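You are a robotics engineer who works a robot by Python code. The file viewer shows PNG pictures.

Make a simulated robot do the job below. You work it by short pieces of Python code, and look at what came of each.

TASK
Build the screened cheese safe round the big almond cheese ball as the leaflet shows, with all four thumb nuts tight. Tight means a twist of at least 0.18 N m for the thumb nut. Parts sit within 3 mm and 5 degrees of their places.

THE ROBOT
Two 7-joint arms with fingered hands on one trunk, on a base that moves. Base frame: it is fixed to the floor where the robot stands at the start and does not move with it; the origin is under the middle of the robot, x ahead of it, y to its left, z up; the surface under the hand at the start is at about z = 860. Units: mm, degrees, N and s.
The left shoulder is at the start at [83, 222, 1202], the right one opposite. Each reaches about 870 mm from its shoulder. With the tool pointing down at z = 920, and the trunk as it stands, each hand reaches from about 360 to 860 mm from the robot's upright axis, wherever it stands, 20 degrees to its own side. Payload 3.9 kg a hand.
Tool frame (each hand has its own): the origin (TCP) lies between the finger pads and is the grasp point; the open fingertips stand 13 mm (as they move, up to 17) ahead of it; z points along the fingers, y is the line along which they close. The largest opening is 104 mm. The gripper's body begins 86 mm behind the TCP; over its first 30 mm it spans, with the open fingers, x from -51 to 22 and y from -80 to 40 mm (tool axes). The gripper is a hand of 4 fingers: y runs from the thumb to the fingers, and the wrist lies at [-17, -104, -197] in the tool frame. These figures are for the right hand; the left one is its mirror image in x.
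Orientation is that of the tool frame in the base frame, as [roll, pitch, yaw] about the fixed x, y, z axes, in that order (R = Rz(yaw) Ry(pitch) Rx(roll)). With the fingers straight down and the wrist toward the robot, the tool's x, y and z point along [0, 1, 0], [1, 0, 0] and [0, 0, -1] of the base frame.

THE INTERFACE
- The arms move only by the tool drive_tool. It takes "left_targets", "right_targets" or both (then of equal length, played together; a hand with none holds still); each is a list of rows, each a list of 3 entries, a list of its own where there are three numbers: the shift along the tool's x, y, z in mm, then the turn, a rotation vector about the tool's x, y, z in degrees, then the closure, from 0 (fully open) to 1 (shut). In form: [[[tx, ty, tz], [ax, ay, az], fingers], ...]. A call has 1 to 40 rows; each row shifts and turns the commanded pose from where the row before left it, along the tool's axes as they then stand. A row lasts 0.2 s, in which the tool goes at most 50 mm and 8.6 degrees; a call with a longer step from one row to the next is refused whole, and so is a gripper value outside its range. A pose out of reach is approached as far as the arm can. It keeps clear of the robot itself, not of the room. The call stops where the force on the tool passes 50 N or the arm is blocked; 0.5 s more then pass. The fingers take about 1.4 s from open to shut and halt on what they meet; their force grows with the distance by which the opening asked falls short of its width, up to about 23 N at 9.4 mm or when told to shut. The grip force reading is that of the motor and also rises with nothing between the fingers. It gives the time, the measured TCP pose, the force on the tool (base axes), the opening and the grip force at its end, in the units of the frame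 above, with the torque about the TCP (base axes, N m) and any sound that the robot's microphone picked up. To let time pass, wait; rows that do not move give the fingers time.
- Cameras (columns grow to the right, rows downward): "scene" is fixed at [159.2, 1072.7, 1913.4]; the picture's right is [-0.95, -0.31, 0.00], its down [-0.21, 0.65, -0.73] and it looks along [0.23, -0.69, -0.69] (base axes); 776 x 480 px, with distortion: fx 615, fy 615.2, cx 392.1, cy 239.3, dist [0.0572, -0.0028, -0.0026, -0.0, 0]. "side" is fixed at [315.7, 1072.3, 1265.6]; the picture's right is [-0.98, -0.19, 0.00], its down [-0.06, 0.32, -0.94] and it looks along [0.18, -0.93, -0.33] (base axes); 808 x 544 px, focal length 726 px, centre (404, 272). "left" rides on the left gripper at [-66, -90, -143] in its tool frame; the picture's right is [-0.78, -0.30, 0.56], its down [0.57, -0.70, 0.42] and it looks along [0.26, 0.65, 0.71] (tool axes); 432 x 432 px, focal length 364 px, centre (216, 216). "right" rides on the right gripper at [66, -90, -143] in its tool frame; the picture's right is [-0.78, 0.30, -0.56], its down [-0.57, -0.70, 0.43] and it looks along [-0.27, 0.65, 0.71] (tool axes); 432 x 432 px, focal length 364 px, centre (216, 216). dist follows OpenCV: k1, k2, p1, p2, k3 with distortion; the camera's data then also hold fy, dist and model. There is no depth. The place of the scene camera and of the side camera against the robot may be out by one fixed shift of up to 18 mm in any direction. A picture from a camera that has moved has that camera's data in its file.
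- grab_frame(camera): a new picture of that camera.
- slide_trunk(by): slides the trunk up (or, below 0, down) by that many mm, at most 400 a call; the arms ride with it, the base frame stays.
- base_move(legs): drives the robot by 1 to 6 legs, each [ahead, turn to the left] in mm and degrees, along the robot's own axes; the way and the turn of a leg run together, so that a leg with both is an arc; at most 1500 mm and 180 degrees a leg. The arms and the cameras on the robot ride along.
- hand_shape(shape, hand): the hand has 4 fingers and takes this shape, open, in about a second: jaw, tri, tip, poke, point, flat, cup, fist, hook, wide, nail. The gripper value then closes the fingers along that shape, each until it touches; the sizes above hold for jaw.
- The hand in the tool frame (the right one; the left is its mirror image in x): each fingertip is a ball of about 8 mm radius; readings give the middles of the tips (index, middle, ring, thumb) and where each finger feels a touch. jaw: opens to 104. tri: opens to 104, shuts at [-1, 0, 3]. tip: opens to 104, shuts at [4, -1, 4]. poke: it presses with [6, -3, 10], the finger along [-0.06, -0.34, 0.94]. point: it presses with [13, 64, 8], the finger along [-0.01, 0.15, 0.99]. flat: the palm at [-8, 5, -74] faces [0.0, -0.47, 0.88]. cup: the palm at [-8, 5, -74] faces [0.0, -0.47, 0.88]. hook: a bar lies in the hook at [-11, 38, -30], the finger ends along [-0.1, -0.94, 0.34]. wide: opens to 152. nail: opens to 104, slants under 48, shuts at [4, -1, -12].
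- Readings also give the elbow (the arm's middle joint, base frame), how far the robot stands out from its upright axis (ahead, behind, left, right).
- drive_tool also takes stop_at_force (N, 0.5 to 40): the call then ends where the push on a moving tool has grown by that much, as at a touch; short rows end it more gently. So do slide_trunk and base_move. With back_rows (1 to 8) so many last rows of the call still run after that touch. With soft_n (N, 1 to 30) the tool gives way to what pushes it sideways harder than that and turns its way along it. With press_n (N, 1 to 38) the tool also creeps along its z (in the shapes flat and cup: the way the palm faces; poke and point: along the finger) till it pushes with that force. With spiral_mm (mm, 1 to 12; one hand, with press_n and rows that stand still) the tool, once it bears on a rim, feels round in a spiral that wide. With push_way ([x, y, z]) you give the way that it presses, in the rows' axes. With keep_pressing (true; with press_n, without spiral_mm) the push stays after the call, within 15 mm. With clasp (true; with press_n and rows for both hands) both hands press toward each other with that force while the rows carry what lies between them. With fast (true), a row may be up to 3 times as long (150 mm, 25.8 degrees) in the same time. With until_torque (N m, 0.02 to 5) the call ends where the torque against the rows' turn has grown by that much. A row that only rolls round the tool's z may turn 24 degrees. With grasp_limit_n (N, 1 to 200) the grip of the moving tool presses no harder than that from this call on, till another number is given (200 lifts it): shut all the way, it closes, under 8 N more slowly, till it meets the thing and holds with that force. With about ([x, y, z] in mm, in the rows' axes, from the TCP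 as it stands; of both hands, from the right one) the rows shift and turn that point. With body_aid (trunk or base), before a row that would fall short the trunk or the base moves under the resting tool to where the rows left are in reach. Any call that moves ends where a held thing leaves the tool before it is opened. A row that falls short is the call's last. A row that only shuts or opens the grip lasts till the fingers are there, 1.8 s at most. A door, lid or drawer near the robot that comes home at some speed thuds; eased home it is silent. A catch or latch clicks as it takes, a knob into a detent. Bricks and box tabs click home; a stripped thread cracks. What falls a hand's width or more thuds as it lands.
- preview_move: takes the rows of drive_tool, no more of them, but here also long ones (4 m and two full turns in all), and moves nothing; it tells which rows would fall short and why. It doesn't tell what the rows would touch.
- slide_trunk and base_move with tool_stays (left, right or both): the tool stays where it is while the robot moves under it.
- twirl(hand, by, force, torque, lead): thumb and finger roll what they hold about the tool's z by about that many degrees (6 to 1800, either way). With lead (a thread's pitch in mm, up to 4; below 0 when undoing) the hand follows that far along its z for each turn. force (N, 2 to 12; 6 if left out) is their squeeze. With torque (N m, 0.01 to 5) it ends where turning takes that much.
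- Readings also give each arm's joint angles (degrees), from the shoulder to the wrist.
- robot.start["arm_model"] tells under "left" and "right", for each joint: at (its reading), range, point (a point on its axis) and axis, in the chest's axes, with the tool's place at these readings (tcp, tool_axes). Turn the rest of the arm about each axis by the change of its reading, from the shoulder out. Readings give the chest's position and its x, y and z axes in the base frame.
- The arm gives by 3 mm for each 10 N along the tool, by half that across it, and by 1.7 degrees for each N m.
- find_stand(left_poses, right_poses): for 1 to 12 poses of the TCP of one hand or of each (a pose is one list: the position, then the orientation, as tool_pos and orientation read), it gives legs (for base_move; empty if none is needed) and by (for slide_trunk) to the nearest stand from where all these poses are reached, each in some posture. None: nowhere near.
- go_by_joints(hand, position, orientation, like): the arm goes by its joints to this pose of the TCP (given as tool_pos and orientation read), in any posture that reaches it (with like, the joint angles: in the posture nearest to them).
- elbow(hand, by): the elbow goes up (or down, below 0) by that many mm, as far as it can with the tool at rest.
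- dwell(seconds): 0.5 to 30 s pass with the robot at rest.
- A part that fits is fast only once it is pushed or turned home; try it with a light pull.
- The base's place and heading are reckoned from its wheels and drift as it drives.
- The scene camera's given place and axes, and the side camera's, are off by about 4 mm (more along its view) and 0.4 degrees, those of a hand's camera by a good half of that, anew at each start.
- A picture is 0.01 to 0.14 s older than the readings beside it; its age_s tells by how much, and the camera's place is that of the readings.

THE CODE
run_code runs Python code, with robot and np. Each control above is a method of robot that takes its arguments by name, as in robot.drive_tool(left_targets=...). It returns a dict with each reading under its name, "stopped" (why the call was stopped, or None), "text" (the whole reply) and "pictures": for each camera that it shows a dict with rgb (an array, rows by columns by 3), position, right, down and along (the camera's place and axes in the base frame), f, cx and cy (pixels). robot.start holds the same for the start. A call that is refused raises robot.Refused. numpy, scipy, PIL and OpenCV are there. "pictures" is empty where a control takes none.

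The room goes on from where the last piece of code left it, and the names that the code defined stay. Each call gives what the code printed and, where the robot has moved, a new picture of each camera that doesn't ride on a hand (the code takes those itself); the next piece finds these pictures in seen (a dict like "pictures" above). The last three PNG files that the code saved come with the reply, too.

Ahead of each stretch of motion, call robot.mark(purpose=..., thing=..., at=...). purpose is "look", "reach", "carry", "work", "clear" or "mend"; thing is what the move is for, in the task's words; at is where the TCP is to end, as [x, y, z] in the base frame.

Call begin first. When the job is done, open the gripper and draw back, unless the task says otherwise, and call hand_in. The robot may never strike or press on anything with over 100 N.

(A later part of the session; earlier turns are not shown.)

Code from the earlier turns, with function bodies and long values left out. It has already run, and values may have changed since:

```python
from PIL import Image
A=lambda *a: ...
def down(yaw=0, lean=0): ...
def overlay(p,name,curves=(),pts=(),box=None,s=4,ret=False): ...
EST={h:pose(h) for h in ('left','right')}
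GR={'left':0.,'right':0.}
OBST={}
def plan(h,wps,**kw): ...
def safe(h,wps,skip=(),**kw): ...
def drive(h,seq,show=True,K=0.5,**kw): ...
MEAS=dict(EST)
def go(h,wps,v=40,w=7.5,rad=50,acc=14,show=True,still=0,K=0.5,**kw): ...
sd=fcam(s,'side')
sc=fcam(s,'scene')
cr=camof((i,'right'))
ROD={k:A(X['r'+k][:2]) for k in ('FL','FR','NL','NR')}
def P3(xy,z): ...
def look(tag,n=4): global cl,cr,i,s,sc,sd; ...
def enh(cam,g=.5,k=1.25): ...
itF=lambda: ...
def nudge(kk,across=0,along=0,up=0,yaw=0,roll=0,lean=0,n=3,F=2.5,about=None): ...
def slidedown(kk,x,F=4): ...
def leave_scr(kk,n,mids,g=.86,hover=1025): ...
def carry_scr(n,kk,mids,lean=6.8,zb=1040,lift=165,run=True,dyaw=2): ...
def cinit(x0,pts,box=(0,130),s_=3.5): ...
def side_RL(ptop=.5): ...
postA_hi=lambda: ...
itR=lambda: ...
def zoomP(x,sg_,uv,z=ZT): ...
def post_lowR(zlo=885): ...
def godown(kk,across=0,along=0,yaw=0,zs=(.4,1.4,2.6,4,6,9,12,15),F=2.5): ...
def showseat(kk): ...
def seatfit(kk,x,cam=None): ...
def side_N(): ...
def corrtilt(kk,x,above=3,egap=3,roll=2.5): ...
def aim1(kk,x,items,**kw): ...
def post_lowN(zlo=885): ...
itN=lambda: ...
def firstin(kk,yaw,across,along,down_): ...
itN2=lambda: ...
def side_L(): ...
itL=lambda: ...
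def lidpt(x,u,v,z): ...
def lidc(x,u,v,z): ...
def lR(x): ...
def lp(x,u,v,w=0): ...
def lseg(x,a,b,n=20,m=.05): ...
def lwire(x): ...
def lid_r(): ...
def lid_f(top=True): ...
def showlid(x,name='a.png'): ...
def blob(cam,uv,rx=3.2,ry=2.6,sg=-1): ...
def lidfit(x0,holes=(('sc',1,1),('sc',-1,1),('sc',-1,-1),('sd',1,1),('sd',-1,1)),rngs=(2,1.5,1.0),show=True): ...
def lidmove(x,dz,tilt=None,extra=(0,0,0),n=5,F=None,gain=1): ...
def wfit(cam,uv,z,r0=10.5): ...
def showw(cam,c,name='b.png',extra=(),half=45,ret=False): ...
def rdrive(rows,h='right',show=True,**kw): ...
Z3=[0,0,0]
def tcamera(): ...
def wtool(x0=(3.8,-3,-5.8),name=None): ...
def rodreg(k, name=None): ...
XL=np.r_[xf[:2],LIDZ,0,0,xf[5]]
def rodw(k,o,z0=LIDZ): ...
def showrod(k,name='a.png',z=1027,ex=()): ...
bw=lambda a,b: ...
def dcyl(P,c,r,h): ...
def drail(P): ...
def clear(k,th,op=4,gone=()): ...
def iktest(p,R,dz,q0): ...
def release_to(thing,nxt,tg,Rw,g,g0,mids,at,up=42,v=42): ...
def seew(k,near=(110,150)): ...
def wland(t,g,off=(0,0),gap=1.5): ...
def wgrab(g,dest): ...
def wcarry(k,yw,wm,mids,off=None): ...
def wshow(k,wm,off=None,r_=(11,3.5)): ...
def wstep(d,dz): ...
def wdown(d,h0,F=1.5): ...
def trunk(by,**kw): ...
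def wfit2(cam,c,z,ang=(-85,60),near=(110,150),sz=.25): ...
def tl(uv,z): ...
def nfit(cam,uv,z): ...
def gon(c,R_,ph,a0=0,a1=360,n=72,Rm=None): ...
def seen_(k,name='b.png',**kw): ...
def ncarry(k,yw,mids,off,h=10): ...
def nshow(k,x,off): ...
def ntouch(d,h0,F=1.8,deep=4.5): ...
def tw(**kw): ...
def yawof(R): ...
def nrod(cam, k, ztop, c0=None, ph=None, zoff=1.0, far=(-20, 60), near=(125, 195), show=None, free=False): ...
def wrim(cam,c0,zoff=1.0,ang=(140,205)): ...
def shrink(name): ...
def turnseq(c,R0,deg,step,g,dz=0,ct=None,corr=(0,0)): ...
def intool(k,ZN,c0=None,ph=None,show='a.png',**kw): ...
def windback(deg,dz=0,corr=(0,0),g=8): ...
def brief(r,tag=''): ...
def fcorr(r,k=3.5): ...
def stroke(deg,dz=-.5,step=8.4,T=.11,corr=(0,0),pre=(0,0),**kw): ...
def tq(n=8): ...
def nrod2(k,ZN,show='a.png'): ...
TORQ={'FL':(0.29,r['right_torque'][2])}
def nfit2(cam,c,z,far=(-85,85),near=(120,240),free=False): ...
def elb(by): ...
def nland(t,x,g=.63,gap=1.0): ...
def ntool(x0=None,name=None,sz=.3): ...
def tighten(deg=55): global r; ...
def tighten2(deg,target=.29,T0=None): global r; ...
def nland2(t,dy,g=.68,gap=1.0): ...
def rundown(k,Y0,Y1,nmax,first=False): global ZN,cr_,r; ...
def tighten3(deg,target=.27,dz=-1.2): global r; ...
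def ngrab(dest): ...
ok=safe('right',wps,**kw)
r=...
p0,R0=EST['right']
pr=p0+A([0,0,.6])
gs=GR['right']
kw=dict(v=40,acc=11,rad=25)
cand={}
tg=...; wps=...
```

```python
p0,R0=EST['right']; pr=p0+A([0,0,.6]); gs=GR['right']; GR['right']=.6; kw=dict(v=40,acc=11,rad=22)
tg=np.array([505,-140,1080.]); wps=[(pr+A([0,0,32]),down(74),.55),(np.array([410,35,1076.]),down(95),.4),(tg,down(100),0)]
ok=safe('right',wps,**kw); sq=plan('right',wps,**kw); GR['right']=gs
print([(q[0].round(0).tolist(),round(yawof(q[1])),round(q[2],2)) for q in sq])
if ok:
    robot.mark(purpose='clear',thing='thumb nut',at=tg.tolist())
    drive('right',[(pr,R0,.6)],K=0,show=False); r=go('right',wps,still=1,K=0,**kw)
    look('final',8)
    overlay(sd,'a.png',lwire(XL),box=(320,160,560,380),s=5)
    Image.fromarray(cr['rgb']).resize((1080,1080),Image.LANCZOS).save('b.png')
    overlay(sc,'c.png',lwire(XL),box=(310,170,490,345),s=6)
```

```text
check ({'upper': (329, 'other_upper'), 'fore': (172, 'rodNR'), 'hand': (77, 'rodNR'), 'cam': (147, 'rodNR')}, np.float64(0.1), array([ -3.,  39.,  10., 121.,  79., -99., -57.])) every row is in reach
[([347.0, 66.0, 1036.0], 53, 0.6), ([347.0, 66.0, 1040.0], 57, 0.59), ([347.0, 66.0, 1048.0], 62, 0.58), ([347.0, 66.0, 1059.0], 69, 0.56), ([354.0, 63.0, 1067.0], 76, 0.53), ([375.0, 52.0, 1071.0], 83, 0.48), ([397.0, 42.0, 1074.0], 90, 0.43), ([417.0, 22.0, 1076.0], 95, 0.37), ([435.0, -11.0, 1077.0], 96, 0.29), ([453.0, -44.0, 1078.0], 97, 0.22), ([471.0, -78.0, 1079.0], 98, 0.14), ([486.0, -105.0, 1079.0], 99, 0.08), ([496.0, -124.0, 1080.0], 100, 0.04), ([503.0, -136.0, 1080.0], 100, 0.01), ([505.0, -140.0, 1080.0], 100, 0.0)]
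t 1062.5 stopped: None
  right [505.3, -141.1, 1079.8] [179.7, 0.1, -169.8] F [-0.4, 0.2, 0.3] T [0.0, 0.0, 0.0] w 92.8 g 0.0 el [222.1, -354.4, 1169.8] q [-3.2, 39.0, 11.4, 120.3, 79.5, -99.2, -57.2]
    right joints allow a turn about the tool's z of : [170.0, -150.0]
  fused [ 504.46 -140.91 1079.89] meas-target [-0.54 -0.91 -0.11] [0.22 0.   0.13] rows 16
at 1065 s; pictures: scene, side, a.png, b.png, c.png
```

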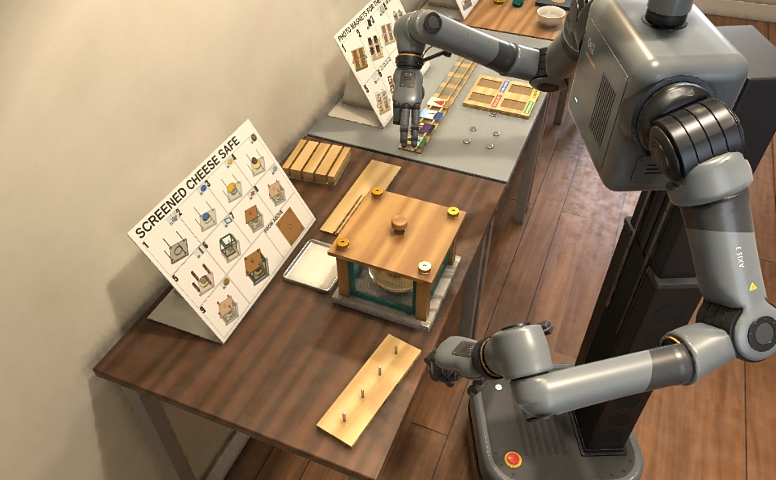

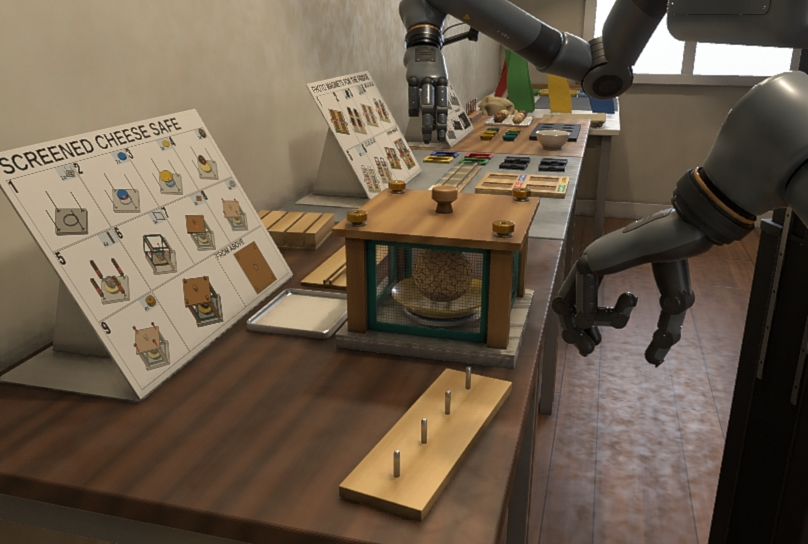

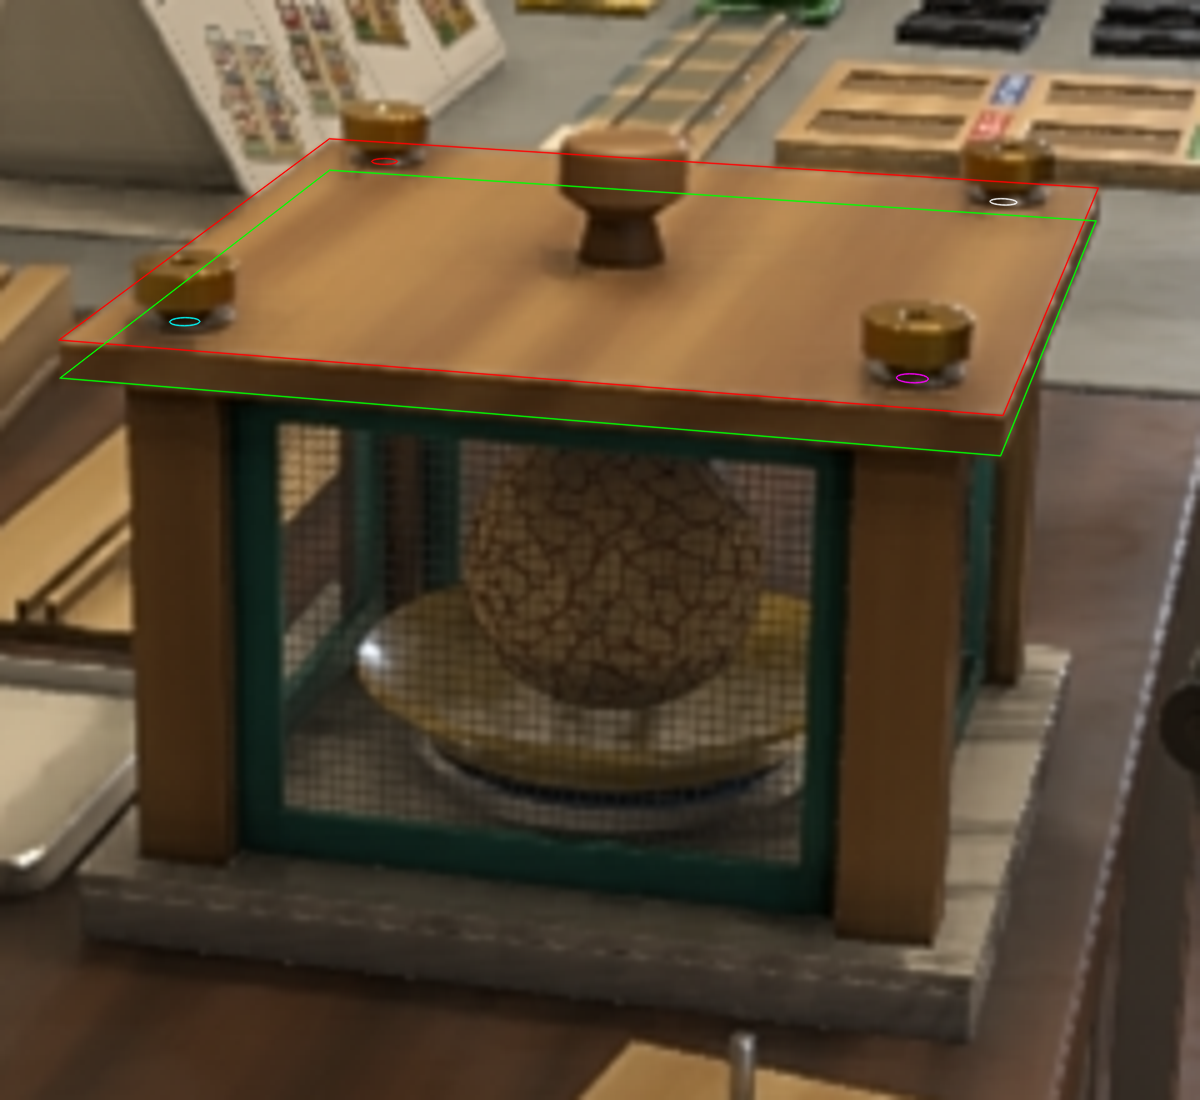

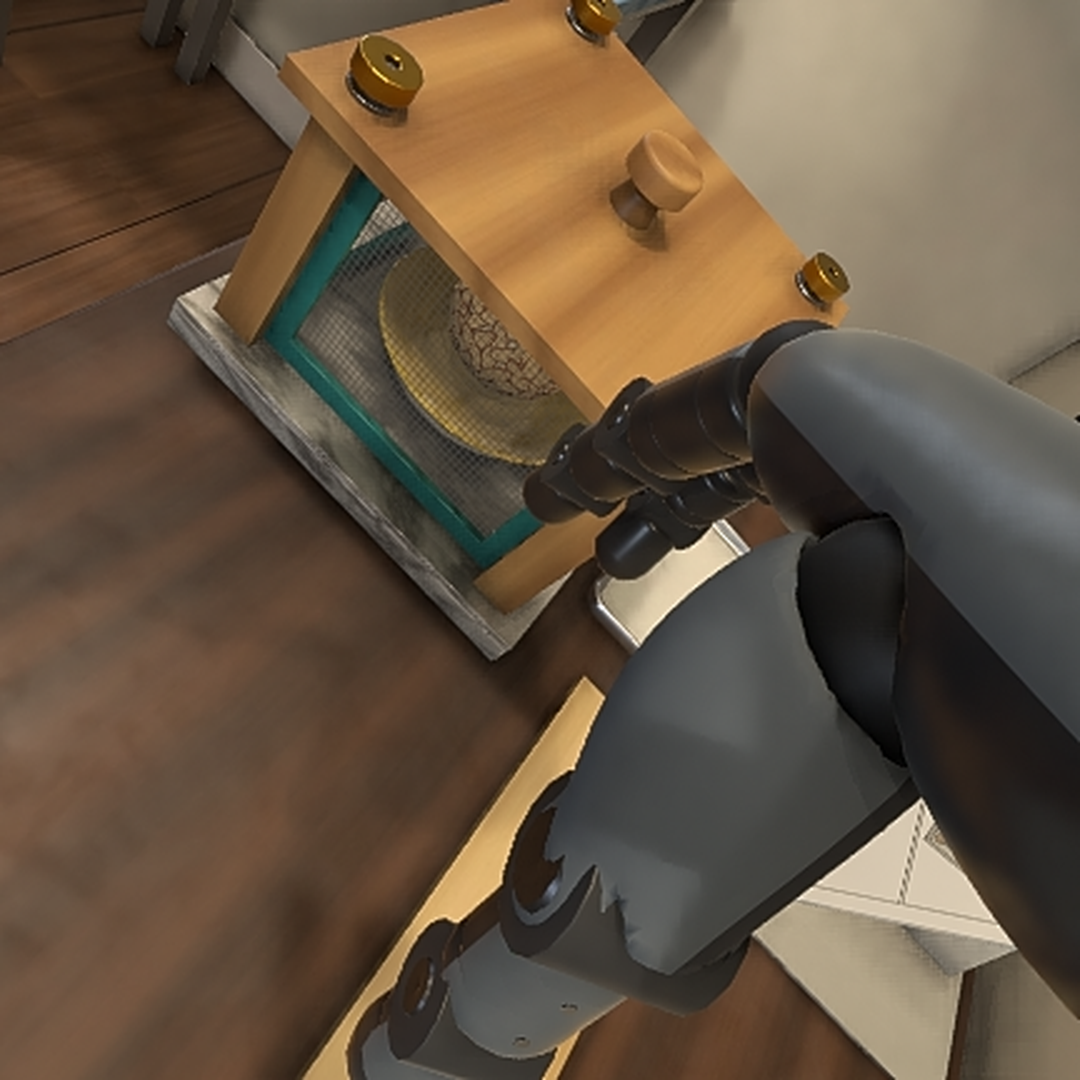

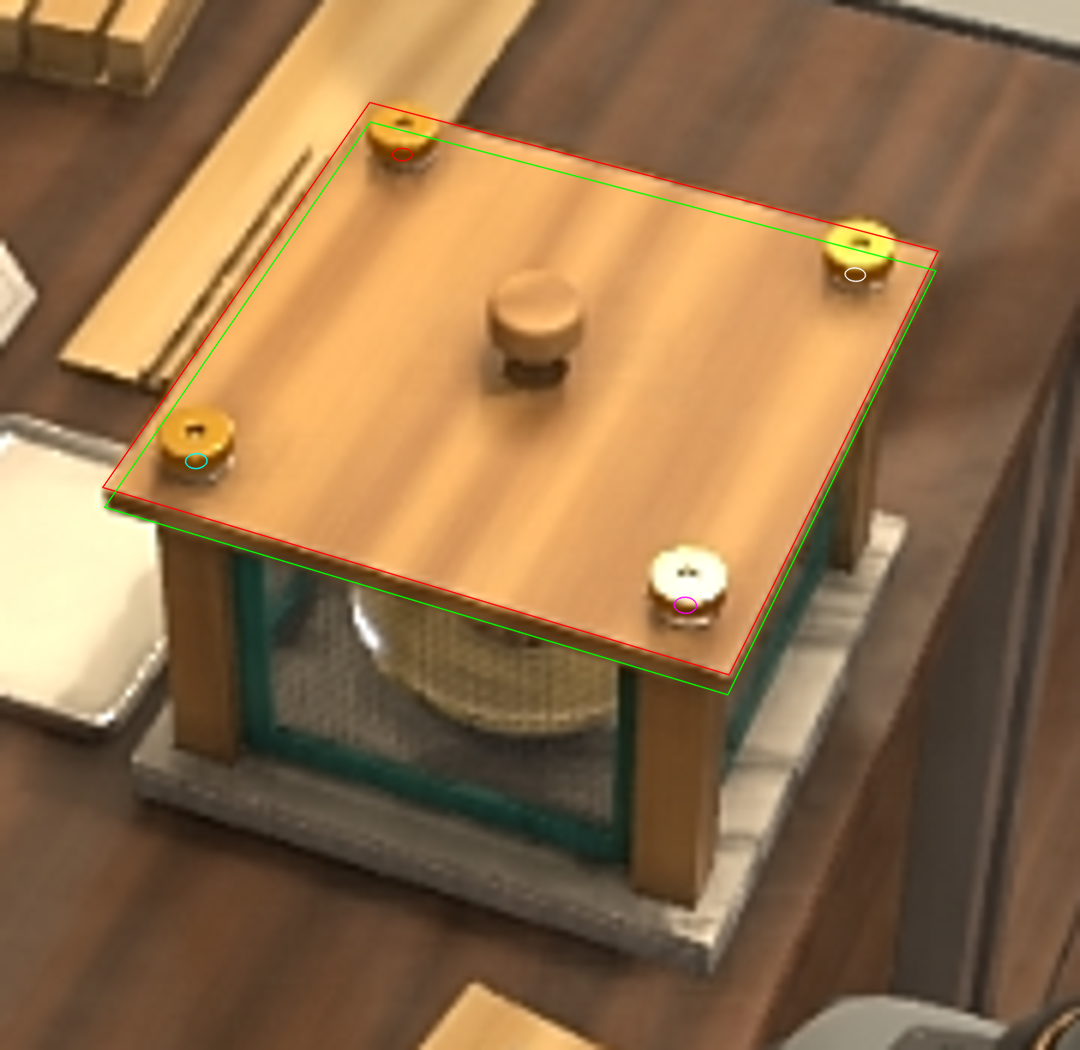

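```python
ctr=np.mean([ROD[k] for k in ROD],0); print('middle of the rods',ctr)
def sil(cam,c,rad):
    v=c-cam['position']; v/=np.linalg.norm(v); a=np.cross(v,[0,0,1.]); a/=np.linalg.norm(a); b=np.cross(v,a); th=np.linspace(0,2*np.pi,80)
    return c+rad*(np.outer(np.cos(th),a)+np.outer(np.sin(th),b))
cb=P3(ctr,933.5)
overlay(enh(sd,.7,1.3),'a.png',[sil(sd,cb,42)],box=(385,235,495,335),s=9)
overlay(enh(cr,.7,1.1),'b.png',[sil(cr,cb-A([2.5,1,1]),42)],box=(140,80,260,200),s=8)
print(TORQ)
```

```text
middle of the rods [445.7 150.1]
{'FL': (0.29, 0.3), 'NL': (0.28, 0.24), 'FR': (0.3, 0.29), 'NR': (0.25, 0.27)}
at 1065 s; pictures: a.png, b.png
```

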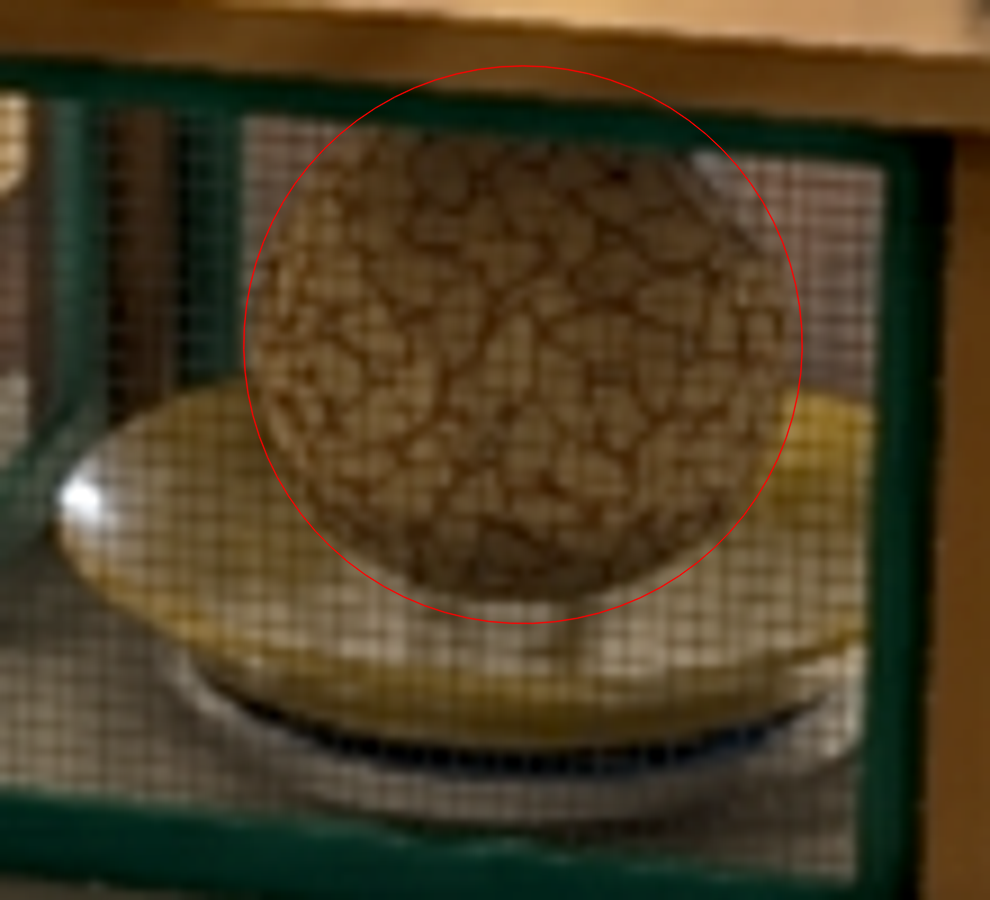

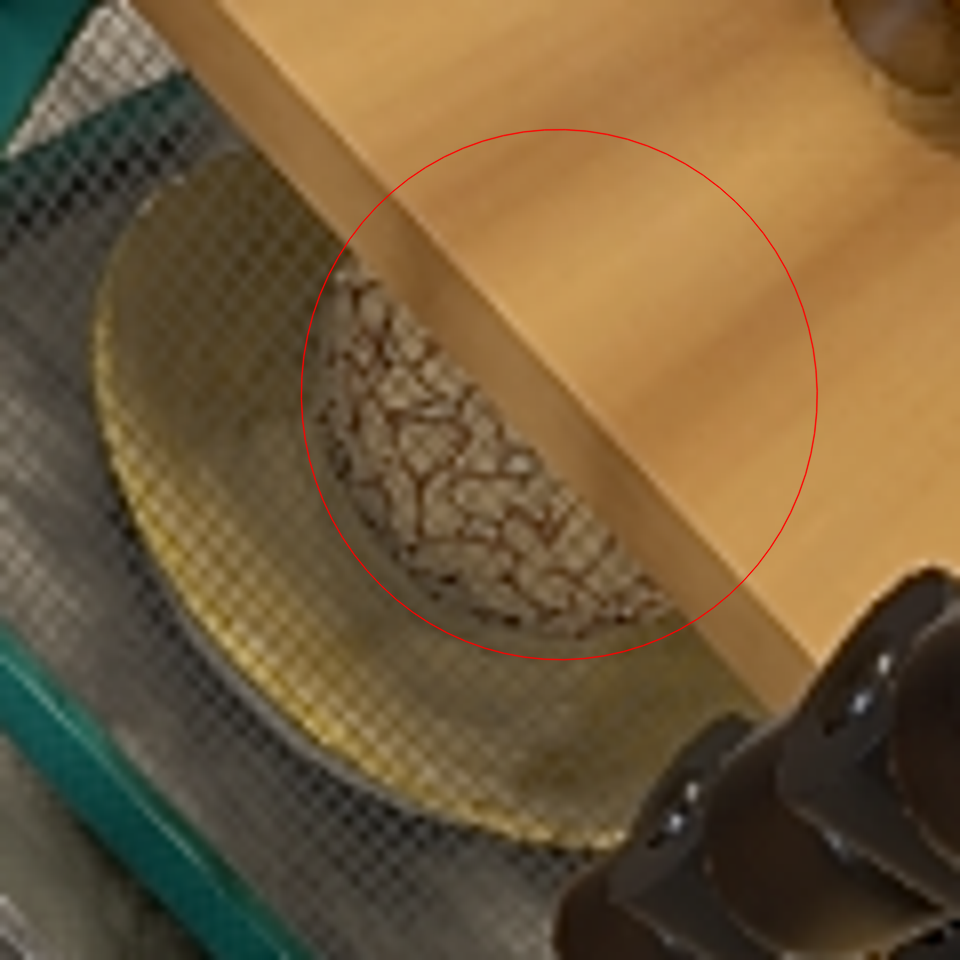

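Request:
hand_in()

```text
Handed in.
```

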